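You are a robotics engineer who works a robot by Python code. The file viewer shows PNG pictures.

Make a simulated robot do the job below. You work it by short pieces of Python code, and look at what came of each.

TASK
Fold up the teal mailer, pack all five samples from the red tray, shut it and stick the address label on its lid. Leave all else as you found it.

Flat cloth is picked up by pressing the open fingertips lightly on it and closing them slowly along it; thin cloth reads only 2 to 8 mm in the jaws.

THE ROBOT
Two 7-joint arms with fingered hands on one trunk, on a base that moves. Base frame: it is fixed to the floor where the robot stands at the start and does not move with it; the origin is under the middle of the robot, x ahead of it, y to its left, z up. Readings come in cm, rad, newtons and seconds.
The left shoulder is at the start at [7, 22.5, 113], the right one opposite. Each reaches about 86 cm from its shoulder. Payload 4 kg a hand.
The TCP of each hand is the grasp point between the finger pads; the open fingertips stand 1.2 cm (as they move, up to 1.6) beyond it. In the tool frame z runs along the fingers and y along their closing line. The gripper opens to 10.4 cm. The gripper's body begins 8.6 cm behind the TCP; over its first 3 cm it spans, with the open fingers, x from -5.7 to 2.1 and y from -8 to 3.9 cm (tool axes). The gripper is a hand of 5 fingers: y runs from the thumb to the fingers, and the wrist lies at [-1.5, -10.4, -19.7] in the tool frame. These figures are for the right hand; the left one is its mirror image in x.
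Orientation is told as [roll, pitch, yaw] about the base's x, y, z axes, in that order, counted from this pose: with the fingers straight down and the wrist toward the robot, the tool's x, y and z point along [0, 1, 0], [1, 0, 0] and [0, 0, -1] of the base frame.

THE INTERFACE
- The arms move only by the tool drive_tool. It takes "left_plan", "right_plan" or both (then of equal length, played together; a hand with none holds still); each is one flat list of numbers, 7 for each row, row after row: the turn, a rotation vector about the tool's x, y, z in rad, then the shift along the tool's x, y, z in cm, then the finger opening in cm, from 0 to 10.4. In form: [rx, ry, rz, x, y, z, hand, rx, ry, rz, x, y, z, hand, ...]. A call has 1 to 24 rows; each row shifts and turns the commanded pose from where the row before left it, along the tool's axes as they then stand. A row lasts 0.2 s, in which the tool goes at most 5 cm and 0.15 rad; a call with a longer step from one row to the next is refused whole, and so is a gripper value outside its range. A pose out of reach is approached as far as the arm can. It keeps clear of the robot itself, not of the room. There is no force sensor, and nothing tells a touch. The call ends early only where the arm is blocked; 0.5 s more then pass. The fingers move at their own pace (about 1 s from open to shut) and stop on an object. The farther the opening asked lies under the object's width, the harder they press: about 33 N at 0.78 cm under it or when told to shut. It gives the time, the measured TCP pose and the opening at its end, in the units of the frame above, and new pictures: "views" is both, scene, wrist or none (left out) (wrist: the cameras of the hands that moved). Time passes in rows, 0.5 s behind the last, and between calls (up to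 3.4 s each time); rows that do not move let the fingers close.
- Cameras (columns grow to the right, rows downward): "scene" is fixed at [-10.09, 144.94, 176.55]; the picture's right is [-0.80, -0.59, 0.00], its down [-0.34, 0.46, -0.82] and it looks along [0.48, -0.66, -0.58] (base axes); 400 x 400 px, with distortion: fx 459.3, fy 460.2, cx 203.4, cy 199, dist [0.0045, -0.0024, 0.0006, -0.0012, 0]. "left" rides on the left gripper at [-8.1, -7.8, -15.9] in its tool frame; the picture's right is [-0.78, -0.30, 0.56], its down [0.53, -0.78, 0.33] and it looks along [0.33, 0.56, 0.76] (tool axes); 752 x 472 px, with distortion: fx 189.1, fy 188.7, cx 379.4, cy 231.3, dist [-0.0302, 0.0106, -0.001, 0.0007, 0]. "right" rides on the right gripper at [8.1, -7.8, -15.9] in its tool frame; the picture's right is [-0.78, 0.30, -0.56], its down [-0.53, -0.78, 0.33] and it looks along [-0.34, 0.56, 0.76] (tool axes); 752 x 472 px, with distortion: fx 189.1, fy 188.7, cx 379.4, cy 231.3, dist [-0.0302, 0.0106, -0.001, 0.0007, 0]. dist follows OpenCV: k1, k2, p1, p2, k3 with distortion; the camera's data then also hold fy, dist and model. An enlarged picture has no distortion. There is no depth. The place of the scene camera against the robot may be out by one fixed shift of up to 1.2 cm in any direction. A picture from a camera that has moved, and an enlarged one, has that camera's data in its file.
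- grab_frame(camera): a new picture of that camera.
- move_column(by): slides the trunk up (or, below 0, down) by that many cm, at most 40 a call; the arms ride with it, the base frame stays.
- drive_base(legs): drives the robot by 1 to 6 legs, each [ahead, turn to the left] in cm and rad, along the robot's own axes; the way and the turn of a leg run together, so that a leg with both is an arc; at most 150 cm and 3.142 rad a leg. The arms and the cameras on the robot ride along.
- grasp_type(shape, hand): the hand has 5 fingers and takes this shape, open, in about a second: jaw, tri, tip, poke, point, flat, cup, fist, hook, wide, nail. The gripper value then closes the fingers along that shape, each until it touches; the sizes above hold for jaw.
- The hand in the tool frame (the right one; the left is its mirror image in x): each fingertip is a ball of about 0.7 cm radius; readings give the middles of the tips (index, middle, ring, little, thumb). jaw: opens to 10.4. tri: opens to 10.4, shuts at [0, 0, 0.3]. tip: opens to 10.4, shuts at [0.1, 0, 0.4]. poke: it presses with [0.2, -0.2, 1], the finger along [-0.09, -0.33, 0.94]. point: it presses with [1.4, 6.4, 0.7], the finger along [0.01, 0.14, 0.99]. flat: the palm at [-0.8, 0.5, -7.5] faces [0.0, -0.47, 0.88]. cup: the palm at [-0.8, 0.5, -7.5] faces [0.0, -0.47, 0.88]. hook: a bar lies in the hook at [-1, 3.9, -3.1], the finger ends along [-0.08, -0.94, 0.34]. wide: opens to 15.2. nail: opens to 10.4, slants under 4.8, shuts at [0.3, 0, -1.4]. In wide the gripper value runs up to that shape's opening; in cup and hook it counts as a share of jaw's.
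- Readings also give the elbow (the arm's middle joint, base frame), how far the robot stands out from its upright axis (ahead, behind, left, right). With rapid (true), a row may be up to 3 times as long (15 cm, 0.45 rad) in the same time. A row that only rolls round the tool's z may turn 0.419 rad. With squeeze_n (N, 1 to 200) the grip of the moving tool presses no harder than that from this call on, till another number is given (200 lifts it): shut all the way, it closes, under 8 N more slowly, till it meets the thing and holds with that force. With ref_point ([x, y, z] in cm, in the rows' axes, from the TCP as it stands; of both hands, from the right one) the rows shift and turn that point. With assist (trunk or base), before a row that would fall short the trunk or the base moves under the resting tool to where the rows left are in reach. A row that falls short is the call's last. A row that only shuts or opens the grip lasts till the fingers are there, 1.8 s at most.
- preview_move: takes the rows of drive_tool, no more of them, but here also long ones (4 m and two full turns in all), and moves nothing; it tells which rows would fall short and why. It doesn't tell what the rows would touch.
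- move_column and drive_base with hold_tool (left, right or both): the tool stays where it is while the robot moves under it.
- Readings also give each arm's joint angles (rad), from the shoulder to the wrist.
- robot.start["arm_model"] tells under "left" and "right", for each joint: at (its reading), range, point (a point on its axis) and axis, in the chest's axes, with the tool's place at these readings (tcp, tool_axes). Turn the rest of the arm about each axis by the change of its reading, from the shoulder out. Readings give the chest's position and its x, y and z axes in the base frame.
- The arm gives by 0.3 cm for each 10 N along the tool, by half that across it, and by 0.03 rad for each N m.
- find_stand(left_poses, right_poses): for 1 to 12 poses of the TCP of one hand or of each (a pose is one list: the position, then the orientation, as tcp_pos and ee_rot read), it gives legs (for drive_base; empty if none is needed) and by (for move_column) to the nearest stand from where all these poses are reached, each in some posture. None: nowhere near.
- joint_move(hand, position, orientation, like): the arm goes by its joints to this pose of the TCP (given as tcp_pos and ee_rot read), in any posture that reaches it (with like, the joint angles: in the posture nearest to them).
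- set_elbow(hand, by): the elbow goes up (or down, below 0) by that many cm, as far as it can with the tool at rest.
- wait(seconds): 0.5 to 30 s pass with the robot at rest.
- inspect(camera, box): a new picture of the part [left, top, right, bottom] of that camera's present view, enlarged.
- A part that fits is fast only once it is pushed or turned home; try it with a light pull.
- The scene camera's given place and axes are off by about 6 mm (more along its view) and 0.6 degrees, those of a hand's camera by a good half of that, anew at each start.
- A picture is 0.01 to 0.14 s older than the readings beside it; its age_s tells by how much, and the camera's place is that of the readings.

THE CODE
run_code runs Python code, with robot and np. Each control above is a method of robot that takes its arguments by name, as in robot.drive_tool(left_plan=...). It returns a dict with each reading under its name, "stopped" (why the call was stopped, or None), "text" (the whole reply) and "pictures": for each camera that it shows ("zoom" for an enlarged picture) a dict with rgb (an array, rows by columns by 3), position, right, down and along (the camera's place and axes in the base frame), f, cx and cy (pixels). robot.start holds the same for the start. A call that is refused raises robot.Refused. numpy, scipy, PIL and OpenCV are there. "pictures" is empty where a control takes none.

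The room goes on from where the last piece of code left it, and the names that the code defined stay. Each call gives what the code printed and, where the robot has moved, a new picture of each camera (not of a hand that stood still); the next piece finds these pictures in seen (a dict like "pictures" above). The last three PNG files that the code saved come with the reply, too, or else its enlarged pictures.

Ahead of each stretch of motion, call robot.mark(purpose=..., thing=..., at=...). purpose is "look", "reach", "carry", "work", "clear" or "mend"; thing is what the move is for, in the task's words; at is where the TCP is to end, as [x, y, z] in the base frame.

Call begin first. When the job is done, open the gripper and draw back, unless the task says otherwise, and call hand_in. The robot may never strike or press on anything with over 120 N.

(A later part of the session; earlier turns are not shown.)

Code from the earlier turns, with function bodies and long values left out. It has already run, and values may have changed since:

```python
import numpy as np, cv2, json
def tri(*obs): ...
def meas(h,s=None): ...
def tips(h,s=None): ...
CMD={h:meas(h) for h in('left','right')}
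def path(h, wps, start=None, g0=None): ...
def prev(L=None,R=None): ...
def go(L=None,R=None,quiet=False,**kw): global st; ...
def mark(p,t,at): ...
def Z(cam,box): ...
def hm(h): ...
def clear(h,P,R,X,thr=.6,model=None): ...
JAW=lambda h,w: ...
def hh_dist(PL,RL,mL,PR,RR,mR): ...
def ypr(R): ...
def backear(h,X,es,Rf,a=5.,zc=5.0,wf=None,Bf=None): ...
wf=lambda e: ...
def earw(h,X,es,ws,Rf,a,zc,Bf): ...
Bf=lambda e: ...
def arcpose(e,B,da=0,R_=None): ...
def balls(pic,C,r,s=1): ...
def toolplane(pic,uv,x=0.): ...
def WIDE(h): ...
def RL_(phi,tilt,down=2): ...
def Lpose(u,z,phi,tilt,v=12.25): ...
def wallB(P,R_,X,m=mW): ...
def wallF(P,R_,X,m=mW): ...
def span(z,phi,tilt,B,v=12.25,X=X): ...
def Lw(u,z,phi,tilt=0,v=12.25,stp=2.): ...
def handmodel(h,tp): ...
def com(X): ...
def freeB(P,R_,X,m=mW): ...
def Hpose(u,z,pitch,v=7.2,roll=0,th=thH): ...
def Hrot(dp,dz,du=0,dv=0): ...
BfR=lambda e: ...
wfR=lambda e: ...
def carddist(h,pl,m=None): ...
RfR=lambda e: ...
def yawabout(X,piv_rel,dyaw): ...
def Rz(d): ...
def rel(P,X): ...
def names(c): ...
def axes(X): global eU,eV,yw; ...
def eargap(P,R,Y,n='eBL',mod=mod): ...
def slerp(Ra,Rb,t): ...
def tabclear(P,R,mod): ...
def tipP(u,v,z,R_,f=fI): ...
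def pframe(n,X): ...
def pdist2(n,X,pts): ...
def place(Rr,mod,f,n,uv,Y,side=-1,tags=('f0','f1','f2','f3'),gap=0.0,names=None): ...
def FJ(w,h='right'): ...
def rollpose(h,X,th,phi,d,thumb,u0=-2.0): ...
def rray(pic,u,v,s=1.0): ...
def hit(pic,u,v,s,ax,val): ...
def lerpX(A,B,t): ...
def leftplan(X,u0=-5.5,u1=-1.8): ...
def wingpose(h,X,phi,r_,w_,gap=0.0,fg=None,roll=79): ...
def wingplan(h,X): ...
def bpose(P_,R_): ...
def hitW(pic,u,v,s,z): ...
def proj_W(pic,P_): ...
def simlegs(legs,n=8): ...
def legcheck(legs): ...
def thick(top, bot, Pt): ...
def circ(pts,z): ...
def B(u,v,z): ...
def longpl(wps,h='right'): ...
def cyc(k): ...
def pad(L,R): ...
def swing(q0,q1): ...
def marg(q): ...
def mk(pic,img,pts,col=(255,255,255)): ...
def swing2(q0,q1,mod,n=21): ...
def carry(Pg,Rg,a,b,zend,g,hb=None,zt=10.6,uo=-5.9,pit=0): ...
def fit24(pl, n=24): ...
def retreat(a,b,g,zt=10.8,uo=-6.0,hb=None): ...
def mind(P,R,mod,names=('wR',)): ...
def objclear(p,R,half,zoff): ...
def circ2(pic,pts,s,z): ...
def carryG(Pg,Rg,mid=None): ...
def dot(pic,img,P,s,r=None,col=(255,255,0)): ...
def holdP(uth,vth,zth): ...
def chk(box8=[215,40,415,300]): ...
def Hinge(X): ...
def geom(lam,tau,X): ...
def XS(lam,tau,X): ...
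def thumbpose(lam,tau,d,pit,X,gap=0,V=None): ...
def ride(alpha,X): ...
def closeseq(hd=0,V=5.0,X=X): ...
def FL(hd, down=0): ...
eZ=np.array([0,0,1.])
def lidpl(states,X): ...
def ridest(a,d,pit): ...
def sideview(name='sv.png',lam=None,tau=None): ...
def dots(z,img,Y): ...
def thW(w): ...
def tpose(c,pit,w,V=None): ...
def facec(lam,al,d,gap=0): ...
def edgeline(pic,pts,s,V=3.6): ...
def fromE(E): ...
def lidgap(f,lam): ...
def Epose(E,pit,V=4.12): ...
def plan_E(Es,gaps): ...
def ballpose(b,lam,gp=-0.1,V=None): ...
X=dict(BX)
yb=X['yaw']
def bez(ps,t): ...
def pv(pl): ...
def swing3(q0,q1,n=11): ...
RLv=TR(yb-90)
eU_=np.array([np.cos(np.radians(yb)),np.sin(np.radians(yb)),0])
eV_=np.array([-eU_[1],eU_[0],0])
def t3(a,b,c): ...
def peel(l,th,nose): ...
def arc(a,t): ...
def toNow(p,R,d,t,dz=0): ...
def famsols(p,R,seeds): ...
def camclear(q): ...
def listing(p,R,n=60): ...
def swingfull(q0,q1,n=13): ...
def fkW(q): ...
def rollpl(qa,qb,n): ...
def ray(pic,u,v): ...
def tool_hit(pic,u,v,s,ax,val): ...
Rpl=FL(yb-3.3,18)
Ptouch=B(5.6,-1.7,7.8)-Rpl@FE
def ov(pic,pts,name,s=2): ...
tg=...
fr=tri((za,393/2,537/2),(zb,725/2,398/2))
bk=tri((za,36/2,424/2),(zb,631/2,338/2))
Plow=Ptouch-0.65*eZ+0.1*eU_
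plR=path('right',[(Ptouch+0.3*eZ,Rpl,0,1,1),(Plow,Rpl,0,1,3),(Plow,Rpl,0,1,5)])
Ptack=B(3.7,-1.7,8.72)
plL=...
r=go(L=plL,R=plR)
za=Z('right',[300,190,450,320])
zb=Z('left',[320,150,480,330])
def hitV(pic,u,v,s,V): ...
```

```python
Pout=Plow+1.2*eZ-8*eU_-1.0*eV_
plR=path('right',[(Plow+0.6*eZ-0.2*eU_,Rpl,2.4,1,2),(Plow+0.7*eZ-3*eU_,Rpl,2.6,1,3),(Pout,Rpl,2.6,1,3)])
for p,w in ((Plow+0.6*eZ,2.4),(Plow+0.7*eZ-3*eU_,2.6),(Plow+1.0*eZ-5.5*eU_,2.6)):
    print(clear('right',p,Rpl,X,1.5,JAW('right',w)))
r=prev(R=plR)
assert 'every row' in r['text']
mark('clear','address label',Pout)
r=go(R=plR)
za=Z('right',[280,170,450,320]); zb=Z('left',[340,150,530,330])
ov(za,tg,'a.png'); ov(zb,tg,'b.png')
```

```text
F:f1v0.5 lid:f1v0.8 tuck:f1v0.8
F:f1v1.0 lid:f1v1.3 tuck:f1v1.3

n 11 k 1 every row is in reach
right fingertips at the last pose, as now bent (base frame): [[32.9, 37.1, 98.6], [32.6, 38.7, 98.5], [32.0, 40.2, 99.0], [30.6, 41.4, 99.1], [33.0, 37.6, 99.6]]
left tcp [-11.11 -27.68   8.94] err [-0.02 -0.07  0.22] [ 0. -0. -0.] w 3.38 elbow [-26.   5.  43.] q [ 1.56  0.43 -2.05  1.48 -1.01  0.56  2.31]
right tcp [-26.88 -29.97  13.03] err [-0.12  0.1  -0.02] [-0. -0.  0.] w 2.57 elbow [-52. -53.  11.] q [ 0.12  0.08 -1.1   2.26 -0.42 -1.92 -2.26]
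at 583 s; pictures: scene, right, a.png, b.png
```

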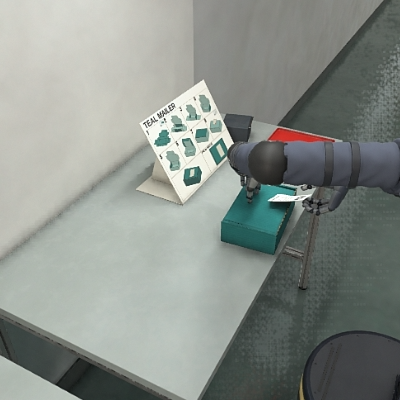

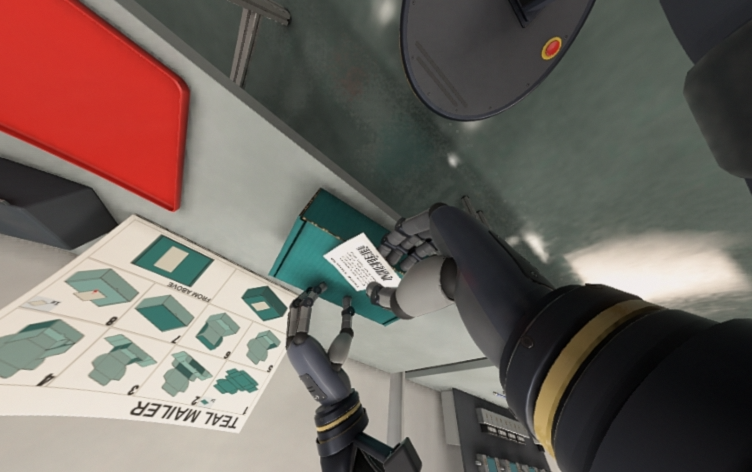

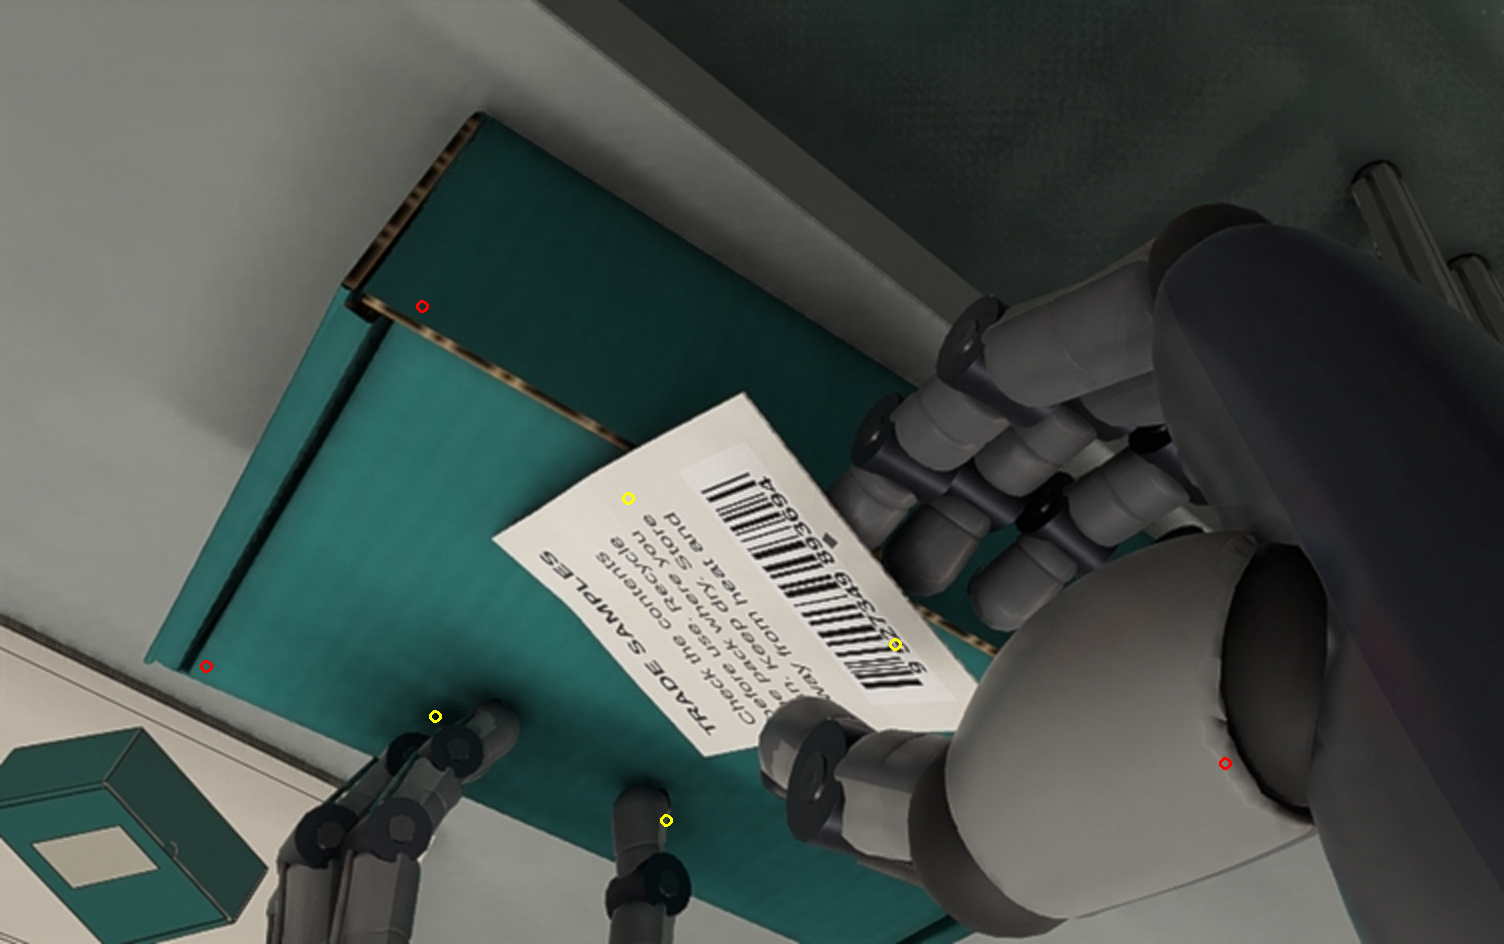

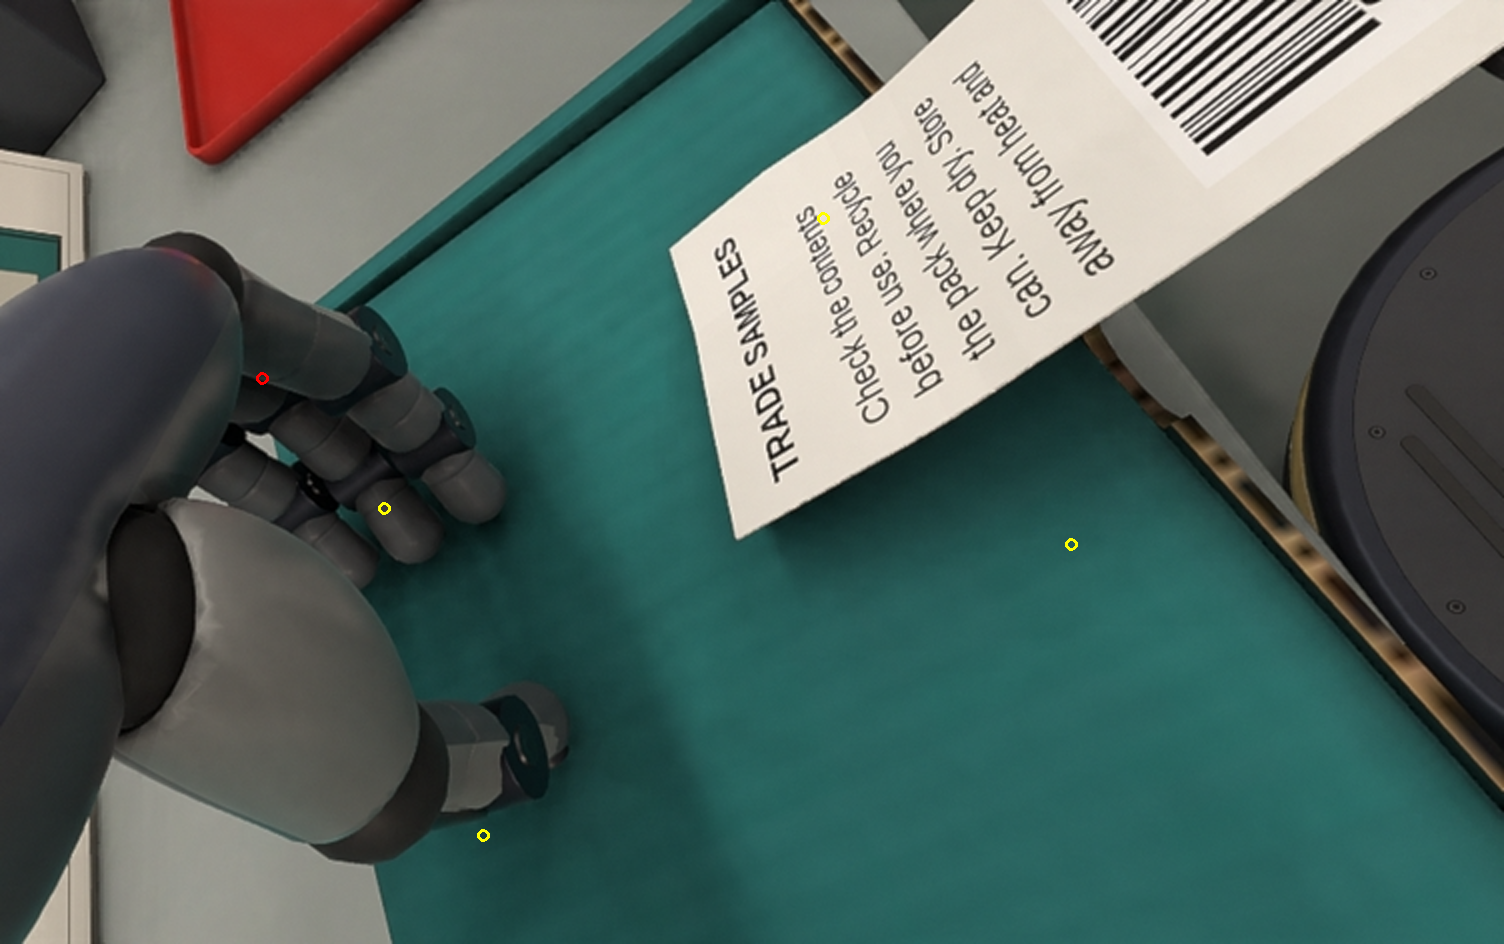

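```python
Pm,Rm=meas('right')[:2]
for nm,a_,b_ in (('far right',(492,538),(669,249)),('far left',(706,757),(737,540))):
    t=tri((za,a_[0]/2,a_[1]/2),(zb,b_[0]/2,b_[1]/2)); print(nm,rel(t[0],X),t[1],'tool',Rm.T@(t[0]-Pm))
print([ (Rm.T@(p-Pm)).round(2) for p in tips('right')])
print([ rel(p,X).round(2) for p in tips('right')])
za2=Z('right',[345,220,425,300]); zb2=Z('left',[440,70,600,220]); zc=Z('scene',[255,170,335,230])
ov(za2,[],'a.png'); ov(zb2,[],'b.png'); ov(zc,[],'c.png',3)
```

```text
far right [-2.76 -7.25  7.71] [0.26, 0.26] tool [ 3.92  2.11 10.86]
far left [-1.43 -0.02  9.66] [0.27, 0.27] tool [-3.37 -0.03 11.14]
[array([0.58, 1.93, 0.4 ]), array([-1.09,  1.93,  0.45]), array([-2.78,  2.03,  0.03]), array([-4.31,  2.16, -1.14]), array([-0.04, -2.08,  0.29])]
[array([-12.46,  -3.36,  11.07]), array([-12.32,  -1.69,  11.05]), array([-12.66,   0.02,  11.08]), array([-13.73,   1.61,  11.31]), array([-11.31,  -2.8 ,  14.92])]
at 583 s; pictures: a.png, b.png, c.png
```

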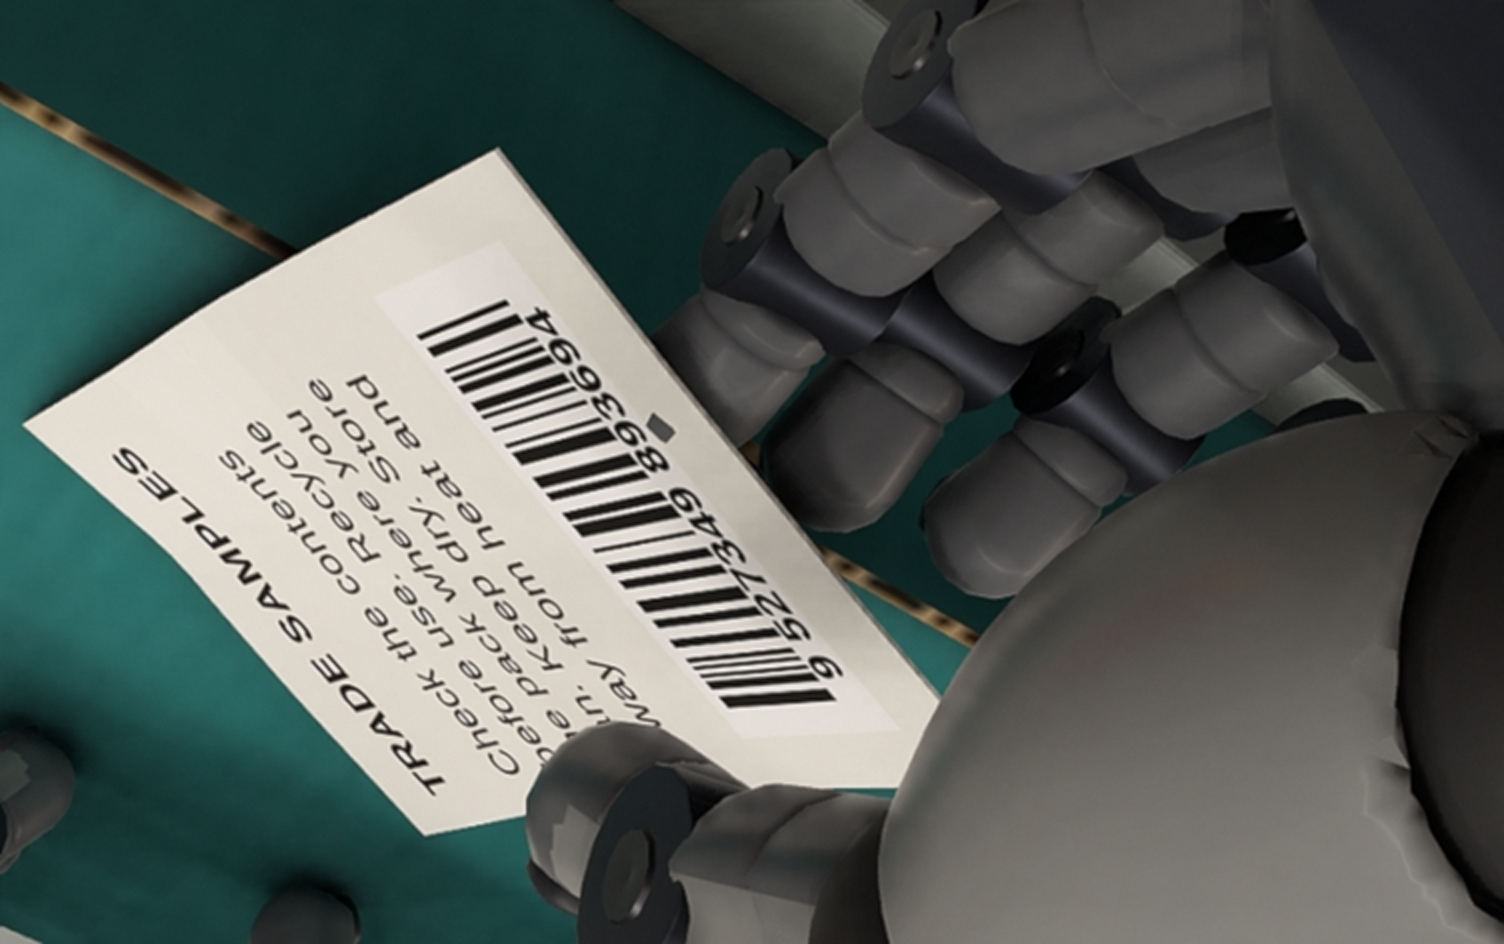

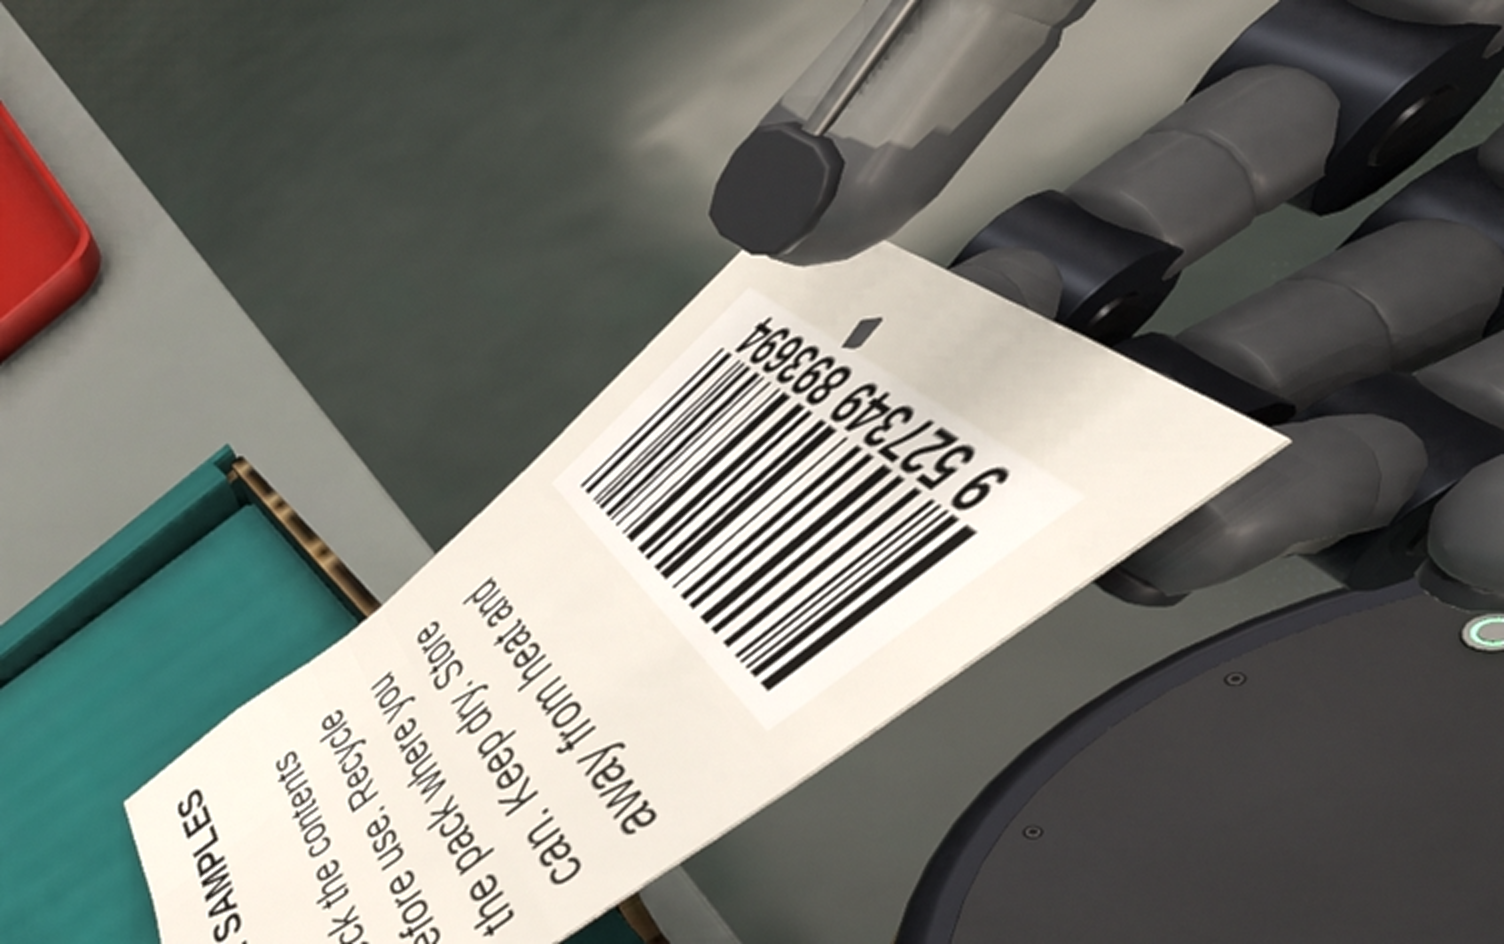

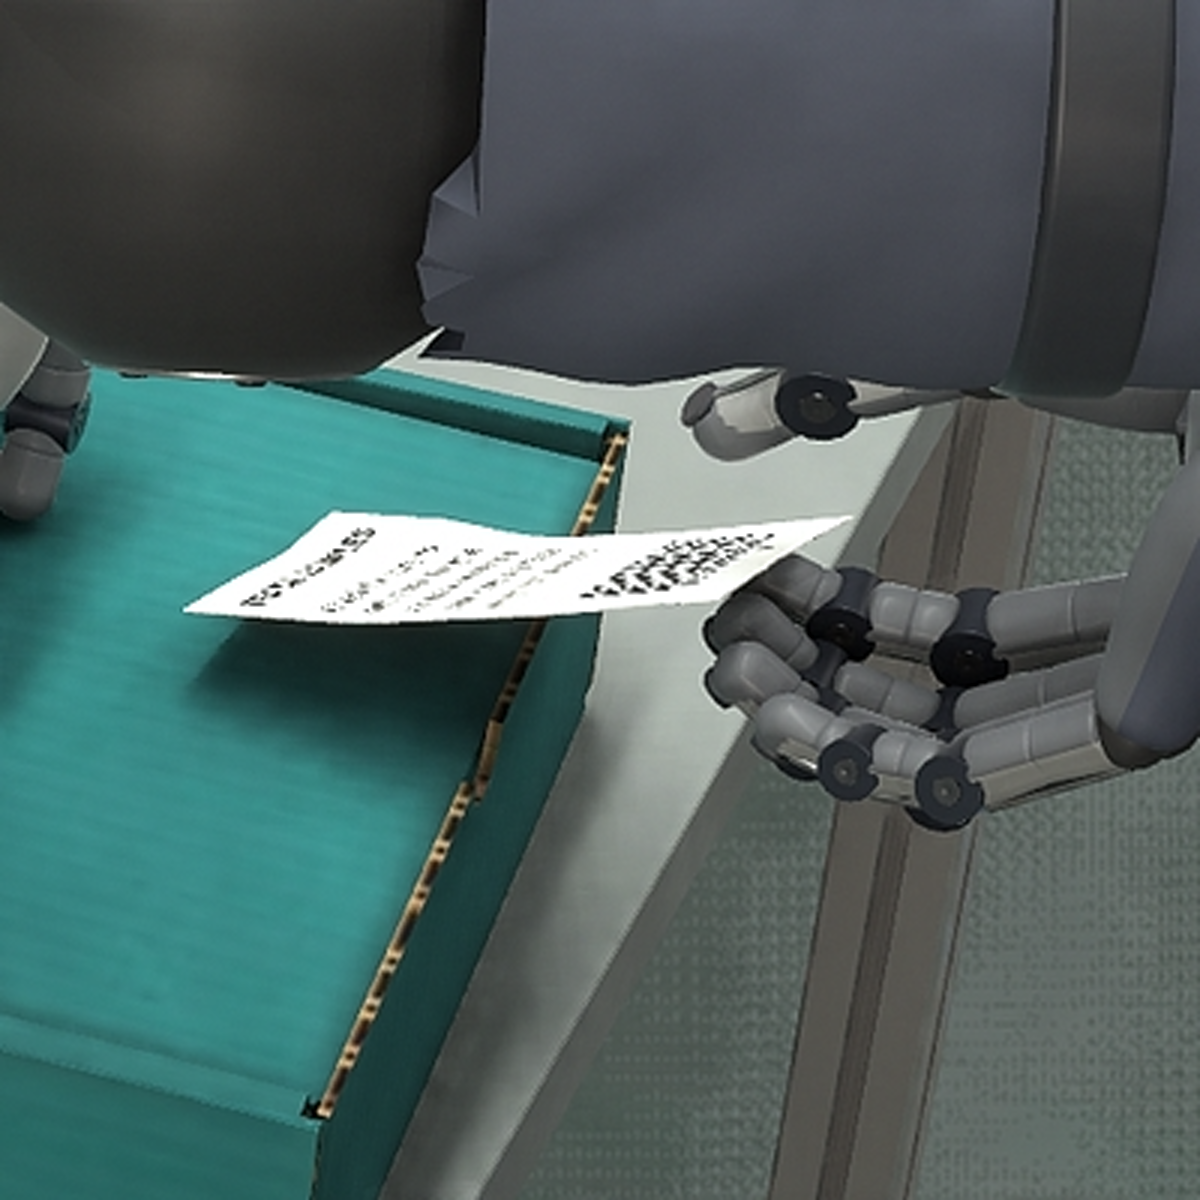

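```python
feat={'spot':((659,428),(862,331)),'bNR':((499,240),(750,288)),'bFR':((375,298),(553,482)),'bFL':((738,738),(772,729)),'bNL':((898,729),(1083,497)),'FR':((22,425),(123,802))}
FT={}
for k,(a_,b_) in feat.items():
    t=tri((za2,a_[0]/2,a_[1]/2),(zb2,b_[0]/2,b_[1]/2)); FT[k]=t[0]; print(k,rel(t[0],X).round(2),t[1],'tool',(Rm.T@(t[0]-Pm)).round(2))
xa=(FT['bNR']-FT['bNL']+FT['bFR']-FT['bFL']); xa/=np.linalg.norm(xa)
zl=(FT['bFR']-FT['bNR']+FT['bFL']-FT['bNL']); zl/=np.linalg.norm(zl)
print('across (tool)',Rm.T@xa,'along (tool)',Rm.T@zl,'W',xa,zl)
print([rel(p,X).round(2) for p in tips('left')])
for w in (0,2.6,6,8,10.4):
    m=JAW('right',w); print(w,m[0][[0,4,7,10]].round(1).tolist(),m[1][[0,4,7,10]],'thumb',m[0][55].round(1))
print([ (j['range']) for j in robot.start['arm_model']['right']['joints']] if 'joints' in robot.start['arm_model']['right'] else robot.start['arm_model']['right'].keys())
```

```text
spot [-12.15  -3.45  11.88] [0.27, 0.27] tool [0.65 1.06 0.46]
bNR [-12.45  -5.54  11.08] [0.28, 0.28] tool [2.76 1.89 0.53]
bFR [-9.98 -5.7  10.02] [0.27, 0.27] tool [2.78 2.14 3.21]
bFL [-8.81 -0.05 11.88] [0.3, 0.3] tool [-2.93  0.1   3.45]
bNL [-11.25   0.13  12.94] [0.27, 0.27] tool [-2.96 -0.17  0.8 ]
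FR [-2.75 -7.25  7.73] [0.27, 0.27] tool [ 3.92  2.1  10.86]
across (tool) [ 0.94  0.34 -0.04] along (tool) [0.01 0.1  1.  ] W [-0.12 -0.94 -0.31] [ 0.92  0.01 -0.4 ]
[array([ 3.11, -4.12,  8.56]), array([ 4.77, -4.12,  8.51]), array([ 6.33, -4.25,  8.98]), array([ 7.9 , -4.47, 10.16]), array([3.62, 0.7 , 8.6 ])]
0 [[0.9, 2.6, -7.7], [0.8, 2.8, -3.1], [0.7, 1.7, -0.8], [0.6, 0.5, 0.5]] [1.  0.9 0.8 0.7] thumb [-0.  -0.7  0.5]
2.6 [[0.9, 2.6, -7.7], [0.7, 3.7, -3.2], [0.7, 3.0, -0.8], [0.6, 1.8, 0.6]] [1.  0.9 0.8 0.7] thumb [-0.  -2.   0.5]
6 [[0.9, 2.6, -7.7], [0.7, 4.6, -3.6], [0.7, 4.4, -1.0], [0.6, 3.5, 0.6]] [1.  0.9 0.8 0.7] thumb [-0.  -3.8  0.5]
8 [[0.9, 2.6, -7.7], [0.8, 4.8, -3.7], [0.7, 5.0, -1.1], [0.6, 4.6, 0.6]] [1.  0.9 0.8 0.7] thumb [-0.  -4.8  0.5]
10.4 [[0.9, 2.6, -7.7], [0.8, 4.4, -3.5], [0.7, 5.3, -1.1], [0.6, 5.9, 0.6]] [1.  0.9 0.8 0.7] thumb [-0.  -6.   0.5]
dict_keys(['at', 'range', 'point', 'axis', 'slides', 'tcp', 'tool_axes'])
at 583 s; pictures: none, as the robot has not moved
```

```python
ax_=Rm.T@xa; az_=Rm.T@zl; az_/=np.linalg.norm(az_); ax_=ax_-az_*(ax_@az_); ax_/=np.linalg.norm(ax_)
Lt=np.c_[ax_,np.cross(az_,ax_),az_]
Sp=Rm.T@(FT['spot']-Pm)
from scipy.spatial.transform import Rotation as Rot_
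def rz_(d): return Rot_.from_euler('z',d,degrees=True).as_matrix()
def rx_(d): return Rot_.from_euler('x',d,degrees=True).as_matrix()
def handfor(spot,hd,pitch,roll):
    R_=FL(hd,pitch)@rz_(roll)@Lt.T
    return spot-R_@Sp,R_
P1,R1=handfor(B(-11.0,-3.2,15.0),yb,13,12)
P2,R2=handfor(B(-4.6,-2.5,14.6),yb,11,5)
print(rel(P1,X),rel(P2,X)); print(R2)
plR=path('right',[(P1,R1,2.6,1,2),(P2,R2,2.6,1,5)])
Pup=B(3.9,-1.0,13.6)
plL=path('left',[(Ptack+2.2*eZ,RLv,3.5,3,1),(Pup,RLv,3.5,3,2),(Pup,RLv,3.5,3,4)])
print(len(plL),len(plR))
r=prev(L=plL,R=plR); print(r['text'][:600])
print(hh_dist(Pup,RLv,JAW('left',3.5),P2,R2,JAW('right',2.6)),clear('right',P2,R2,X,3,JAW('right',2.6)))
print(robot.start['arm_model']['right']['range'])
```

```text
[-11.34  -2.42  16.02] [-5.   -1.62 15.51]
[[ 0.14 -0.07  0.99]
 [-0.96 -0.26  0.11]
 [ 0.25 -0.96 -0.1 ]]
7 11
n 11 k 1 every row is in reach
left fingertips at the last pose, as now bent (base frame): [[47.7, 40.6, 99.1], [49.4, 41.0, 99.1], [50.9, 41.3, 99.5], [52.4, 41.4, 100.7], [47.1, 45.5, 99.2]]
right fingertips at the last pose, as now bent (base frame): [[39.6, 39.5, 99.7], [39.1, 41.0, 99.2], [38.3, 42.4, 98.8], [36.7, 43.5, 98.3], [39.4, 41.1, 103.4]]
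every row is in reach
left fingertips at the last pose, as now bent (base frame): [[47.7, 40.6, 99.1], [49.4, 41.0, 99.1], [50.9, 41.3, 99.5], [52.4, 41.4, 100.7], [47.1, 45.5, 99.2]]
right fingertips at the last pose, as now bent (base frame): [[39.6, 39.5, 99.7], [39.1, 41.0, 99.2], [38.3, 42.4, 98.8], [36.7, 43.5, 98.3], [39.4, 41.1, 103.4]]
f0-f0 6.5 F:f1v2.4 lid:f1v2.8 tuck:f1v2.8
[[-1.15192, 2.96706], [-0.40143, 2.56563], [-2.56563, 2.56563], [0.03491, 2.51327], [-2.86234, 2.86234], [-2.00713, 2.00713], [-3.00197, 3.00197]]
at 583 s; pictures: scene
```

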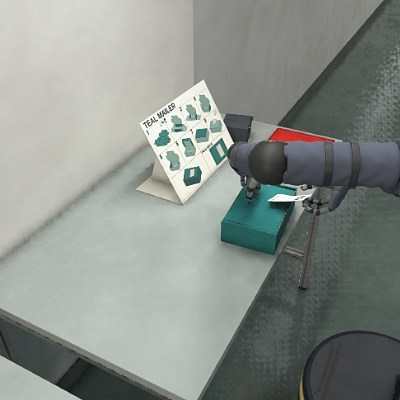

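```python
mark('mend','address label',P2)
r=go(L=plL,R=plR)
za=Z('right',[300,190,450,320]); zb=Z('left',[320,150,480,330])
ov(za,tg,'a.png'); ov(zb,tg,'b.png')
```

```text
left tcp [-10.96 -26.87  13.48] err [-0.01  0.03 -0.12] [-0. -0. -0.] w 3.55 elbow [-27.   7.  45.] q [ 1.66  0.48 -2.03  1.54 -0.98  0.61  2.34]
right tcp [-19.87 -28.2   15.53] err [-0.1   0.03  0.02] [-0. -0. -0.] w 2.43 elbow [-45. -53.  13.] q [ 0.33  0.1  -1.18  2.1  -0.49 -1.83 -2.39]
at 586 s; pictures: scene, right, left, a.png, b.png
```

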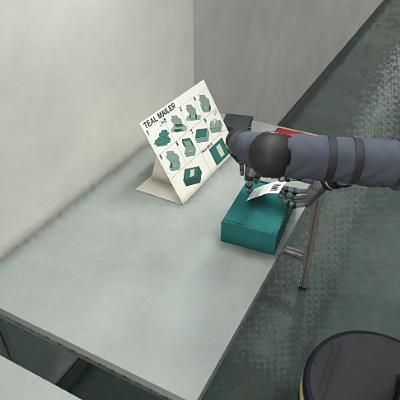

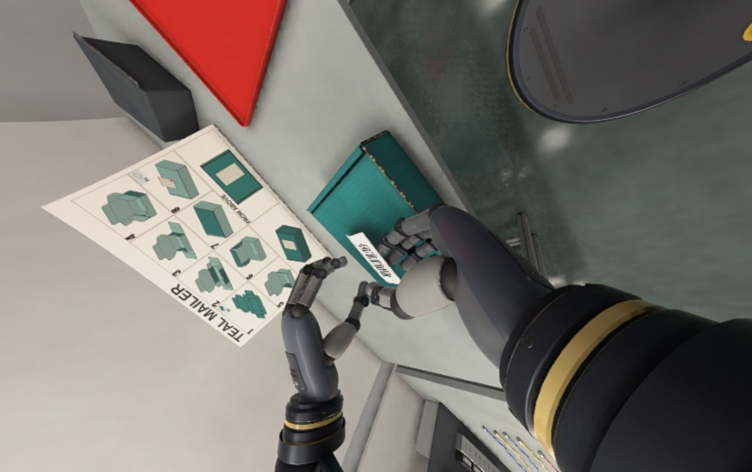

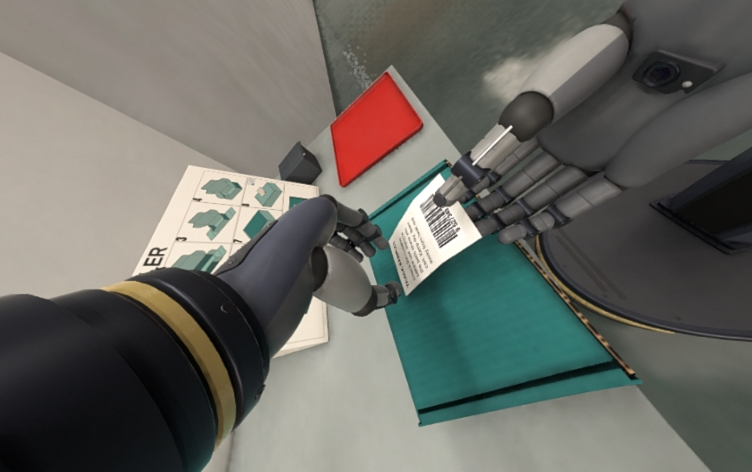

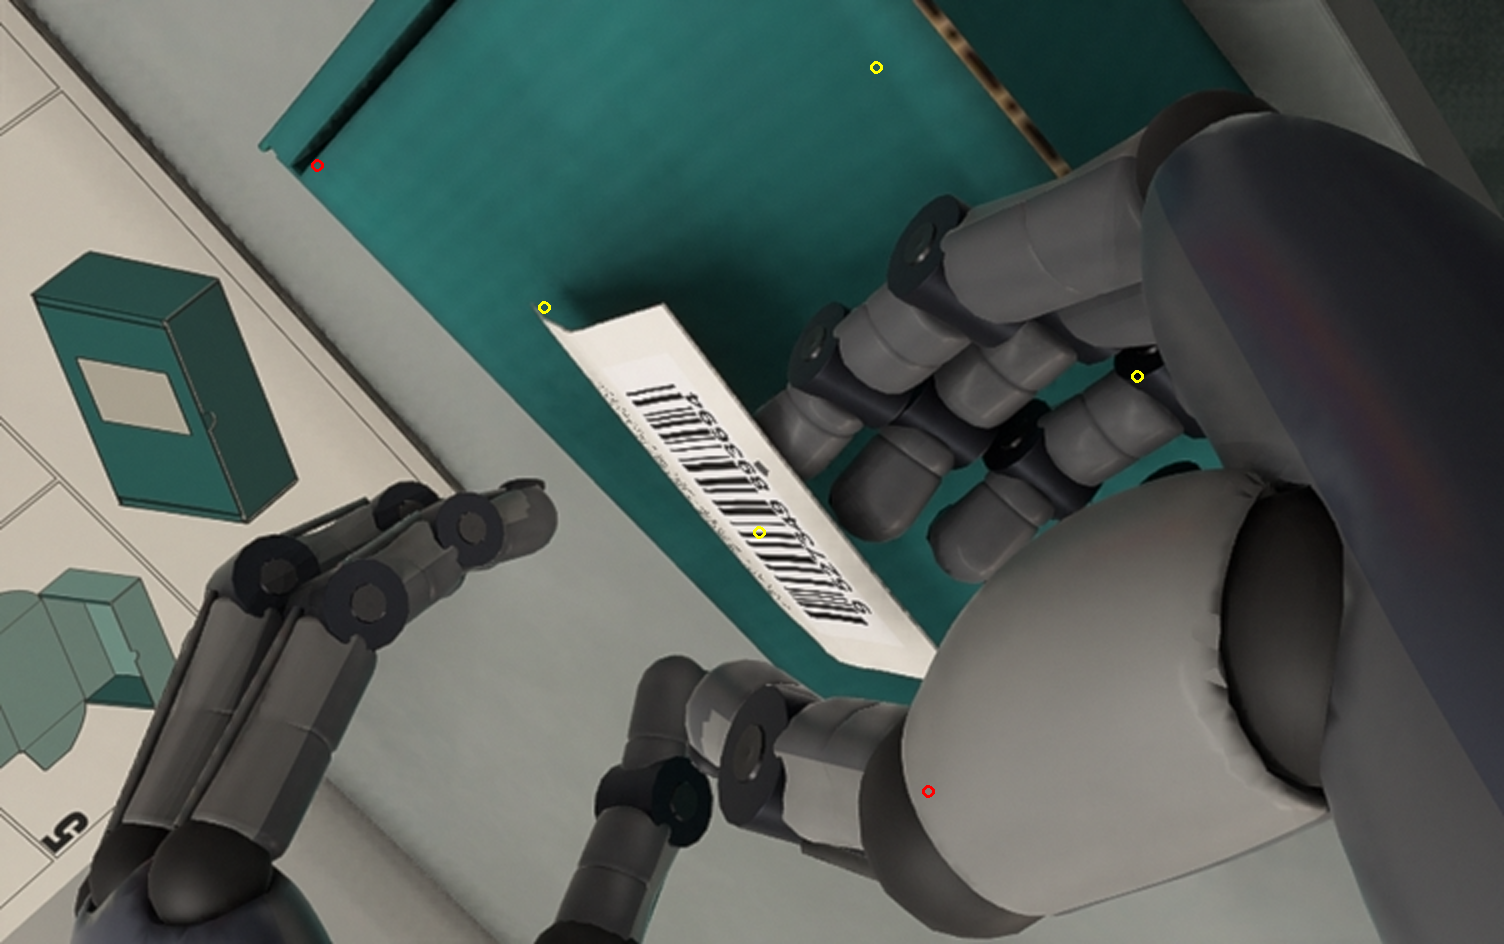

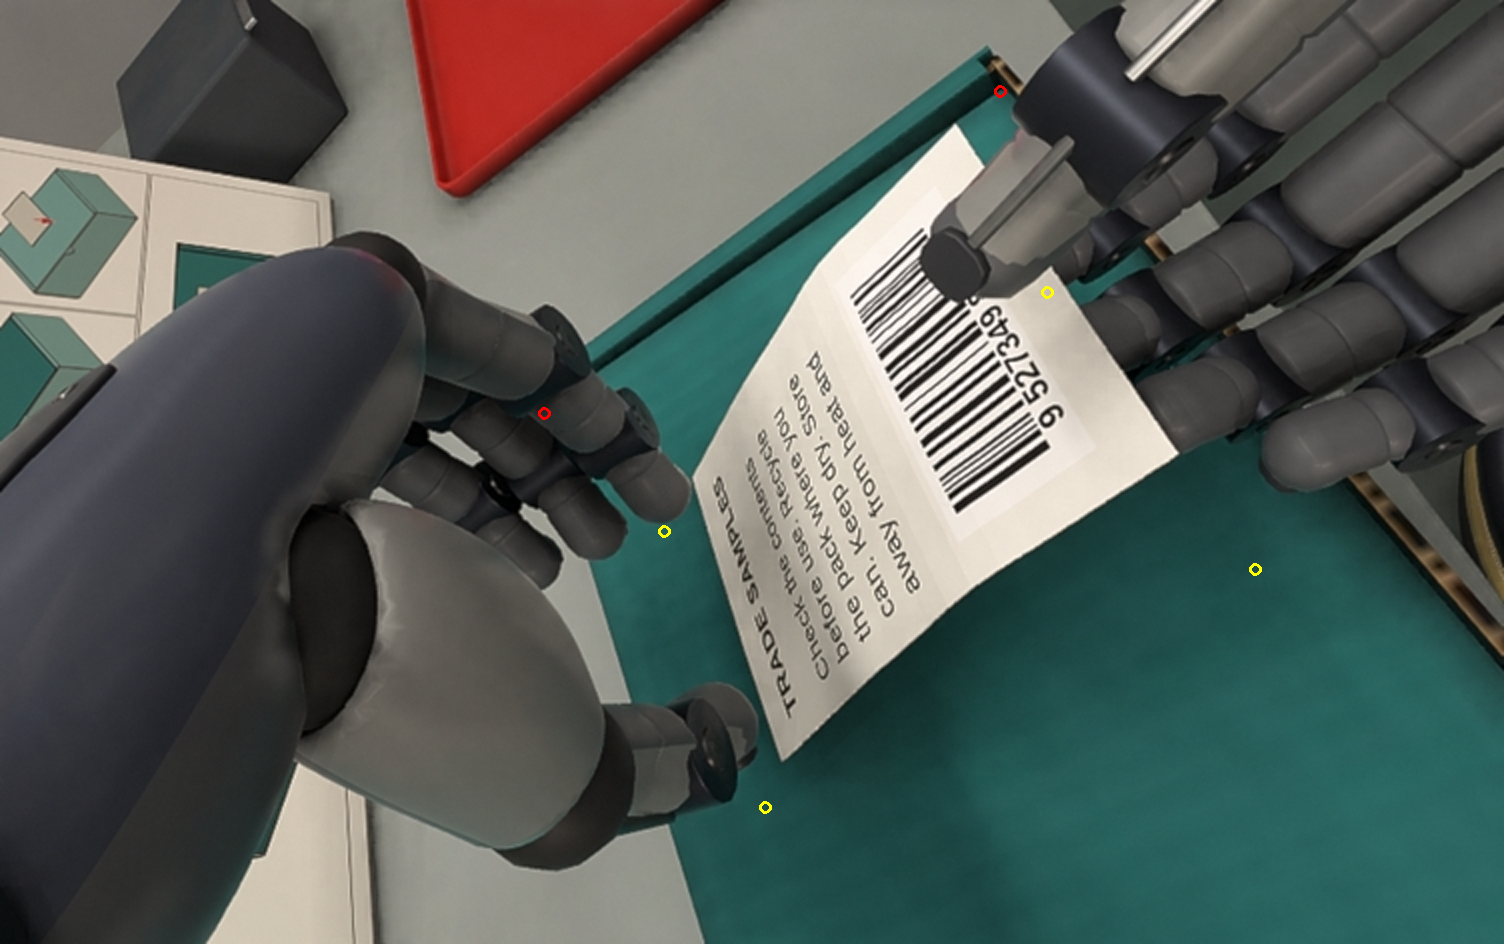

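```python
Pm,Rm=meas('right')[:2]
F2={}
for k,(a_,b_) in {'FR':((534,306),(692,473)),'NR':((665,303),(957,124)),'KR':((573,331),(812,274)),'KL':((838,661),(969,587))}.items():
    t=tri((za,a_[0]/2,a_[1]/2),(zb,b_[0]/2,b_[1]/2)); F2[k]=rel(t[0],X); print(k,F2[k].round(2),t[1],'tool',(Rm.T@(t[0]-Pm)).round(2))
# left corners: on the ray, 7.6 from the right corner
def onray_dist(pic,u,v,p,dist):
    o,d=ray(pic,u/2,v/2); a=rel(o,X); b=rel(o+d,X)-a
    q=a-p; bb=q@b; disc=bb*bb-(q@q-dist*dist)
    if disc<0: return ('miss',a-bb*b,np.linalg.norm(a-bb*b-p))
    return [(a+b*(-bb+s*np.sqrt(disc))).round(2) for s in (-1,1)]
print('FL',onray_dist(zb,783,760,F2['FR'],7.6)); print('NL',onray_dist(zb,1180,453,F2['NR'],7.6))
print('spot',rel(Pm+Rm@Sp,X))
print(np.linalg.norm(F2['KR']-F2['NR']),np.linalg.norm(F2['KR']-F2['FR']),np.linalg.norm(F2['KR']-F2['KL']))
```

```text
FR [ 3.84 -5.81  9.19] [0.15, 0.15] tool [2.96 6.43 9.36]
NR [-5.64 -5.57 14.61] [0.19, 0.19] tool [ 3.59  1.97 -0.58]
KR [-1.89 -5.71 13.26] [0.16, 0.16] tool [3.58 2.98 3.28]
KL [-1.68  1.72 13.88] [0.2, 0.2] tool [-3.42  0.44  3.66]
FL [array([4.12, 1.78, 9.46]), array([5.59, 0.88, 6.05])]
NL [array([-5.37,  2.01, 15.02]), array([-5.74,  0.11,  9.56])]
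spot [-4.69 -2.47 14.63]
3.9915039231647134 7.022654267890968 7.454124452980681
at 586 s; pictures: none, as the robot has not moved
```

```python
def dist_ang(w):
    m=JAW('right',w)[0]; d=m[10]-m[7]; return np.degrees(np.arctan2(-d[1],d[2]))
def tipc(w): return np.array([0.6,0.65+0.5*w,0.38])
def tile(w):
    Q=rx_(-(dist_ang(2.6)-dist_ang(w)))
    L_=Q@Lt; s=tipc(w)+Q@(Sp-tipc(2.57))
    return L_,s+L_@np.array([-0.8,0,2.95]),s
def handK(K,phi,w,roll=0,hd=None):
    L_,k,s=tile(w); R_=FL(yb if hd is None else hd,phi)@rz_(roll)@L_.T
    return K-R_@k,R_
print([ (w,round(dist_ang(w),1)) for w in (2.6,4.5,6,7,8,9,10.4)])
L_,k,s=tile(2.6); print('model hinge now',rel(CMD['right'][0]+CMD['right'][1]@k,X))
wps=[]
for (u,z,phi,w,ro) in ((-0.2,12.7,13,2.6,5),(-0.9,11.5,24,4.5,4),(-1.45,10.3,38,6.5,3),(-1.75,9.3,50,8,2)):
    p,R_=handK(B(u,-1.65,z),phi,w,ro); wps.append((p,R_,w,1.5,2))
    zax=R_[:,2]; print(rel(p,X).round(1),'hd',np.degrees(np.arctan2(zax[1],zax[0])).round(1),'down',np.degrees(np.arcsin(-zax[2])).round(1),'roll',np.degrees(np.arcsin(R_[2,0])).round(1),clear('right',p,R_,X,2.5,JAW('right',w)),hh_dist(Pup,RLv,JAW('left',3.5),p,R_,JAW('right',w)))
plR=path('right',wps)
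r=prev(R=plR); print(r['text'][:700])
```

```text
[(2.6, np.float64(40.2)), (4.5, np.float64(34.8)), (6, np.float64(26.9)), (7, np.float64(20.9)), (8, np.float64(13.6)), (9, np.float64(4.0)), (10.4, np.float64(-20.8))]
model hinge now [-1.69 -1.71 14.09]
[-3.5 -1.6 14.2] hd 6.6 down 7.8 roll 14.3 F:f1^1.4 lid:f1v1.5 tuck:f2^1.6 f0-f0 5.0
[-3.8 -1.3 14.5] hd 8.3 down 13.5 roll 14.2 F:f1v1.5 lid:f1v1.9 tuck:f1v1.9 th-th 5.1
[-3.8 -1.1 15. ] hd 11.7 down 17.0 roll 12.8 F:f1^1.8 lid:f1v2.0 tuck:f2^2.1 th-th 4.3
[-3.5 -1.  15.3] hd 15.1 down 18.9 roll 10.9 F:f1^1.9 lid:f1v1.9 tuck:f2^2.1 th-th 3.6
n 8 k 1 every row is in reach
right fingertips at the last pose, as now bent (base frame): [[40.6, 40.4, 99.3], [39.8, 41.9, 99.0], [38.7, 43.1, 98.9], [36.9, 44.0, 98.8], [41.0, 42.2, 103.1]]
every row is in reach
right fingertips at the last pose, as now bent (base frame): [[40.6, 40.4, 99.3], [39.8, 41.9, 99.0], [38.7, 43.1, 98.9], [36.9, 44.0, 98.8], [41.0, 42.2, 103.1]]
at 587 s; pictures: scene
```

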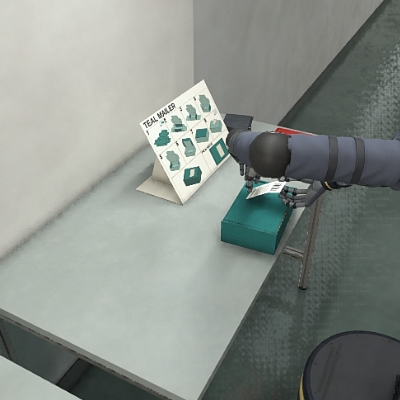

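```python
mark('mend','address label',wps[-1][0])
r=go(R=plR)
za=Z('right',[280,160,440,320]); zb=Z('left',[330,150,500,330])
ov(za,tg,'a.png'); ov(zb,tg,'b.png')
zc=Z('scene',[230,165,320,235]); ov(zc,tg,'c.png',3)
print([rel(p,X).round(2) for p in tips('right')])
```

```text
left tcp [-10.96 -26.92  13.47] err [-0.01 -0.02 -0.13] [ 0. -0. -0.] w 3.55 elbow [-27.   7.  46.] q [ 1.65  0.48 -2.03  1.54 -0.98  0.61  2.34]
right tcp [-18.42 -27.44  15.39] err [-0.06  0.03  0.08] [0. 0. 0.] w 8.16 elbow [-43. -52.  14.] q [ 0.39  0.07 -1.    2.11 -0.14 -1.9  -2.57]
[array([-4.68, -2.82, 10.45]), array([-4.8 , -1.13, 10.75]), array([-5.56,  0.42, 10.6 ]), array([-7.27,  1.56, 10.64]), array([-1.89,  0.29, 19.71])]
at 589 s; pictures: scene, right, a.png, b.png, c.png
```

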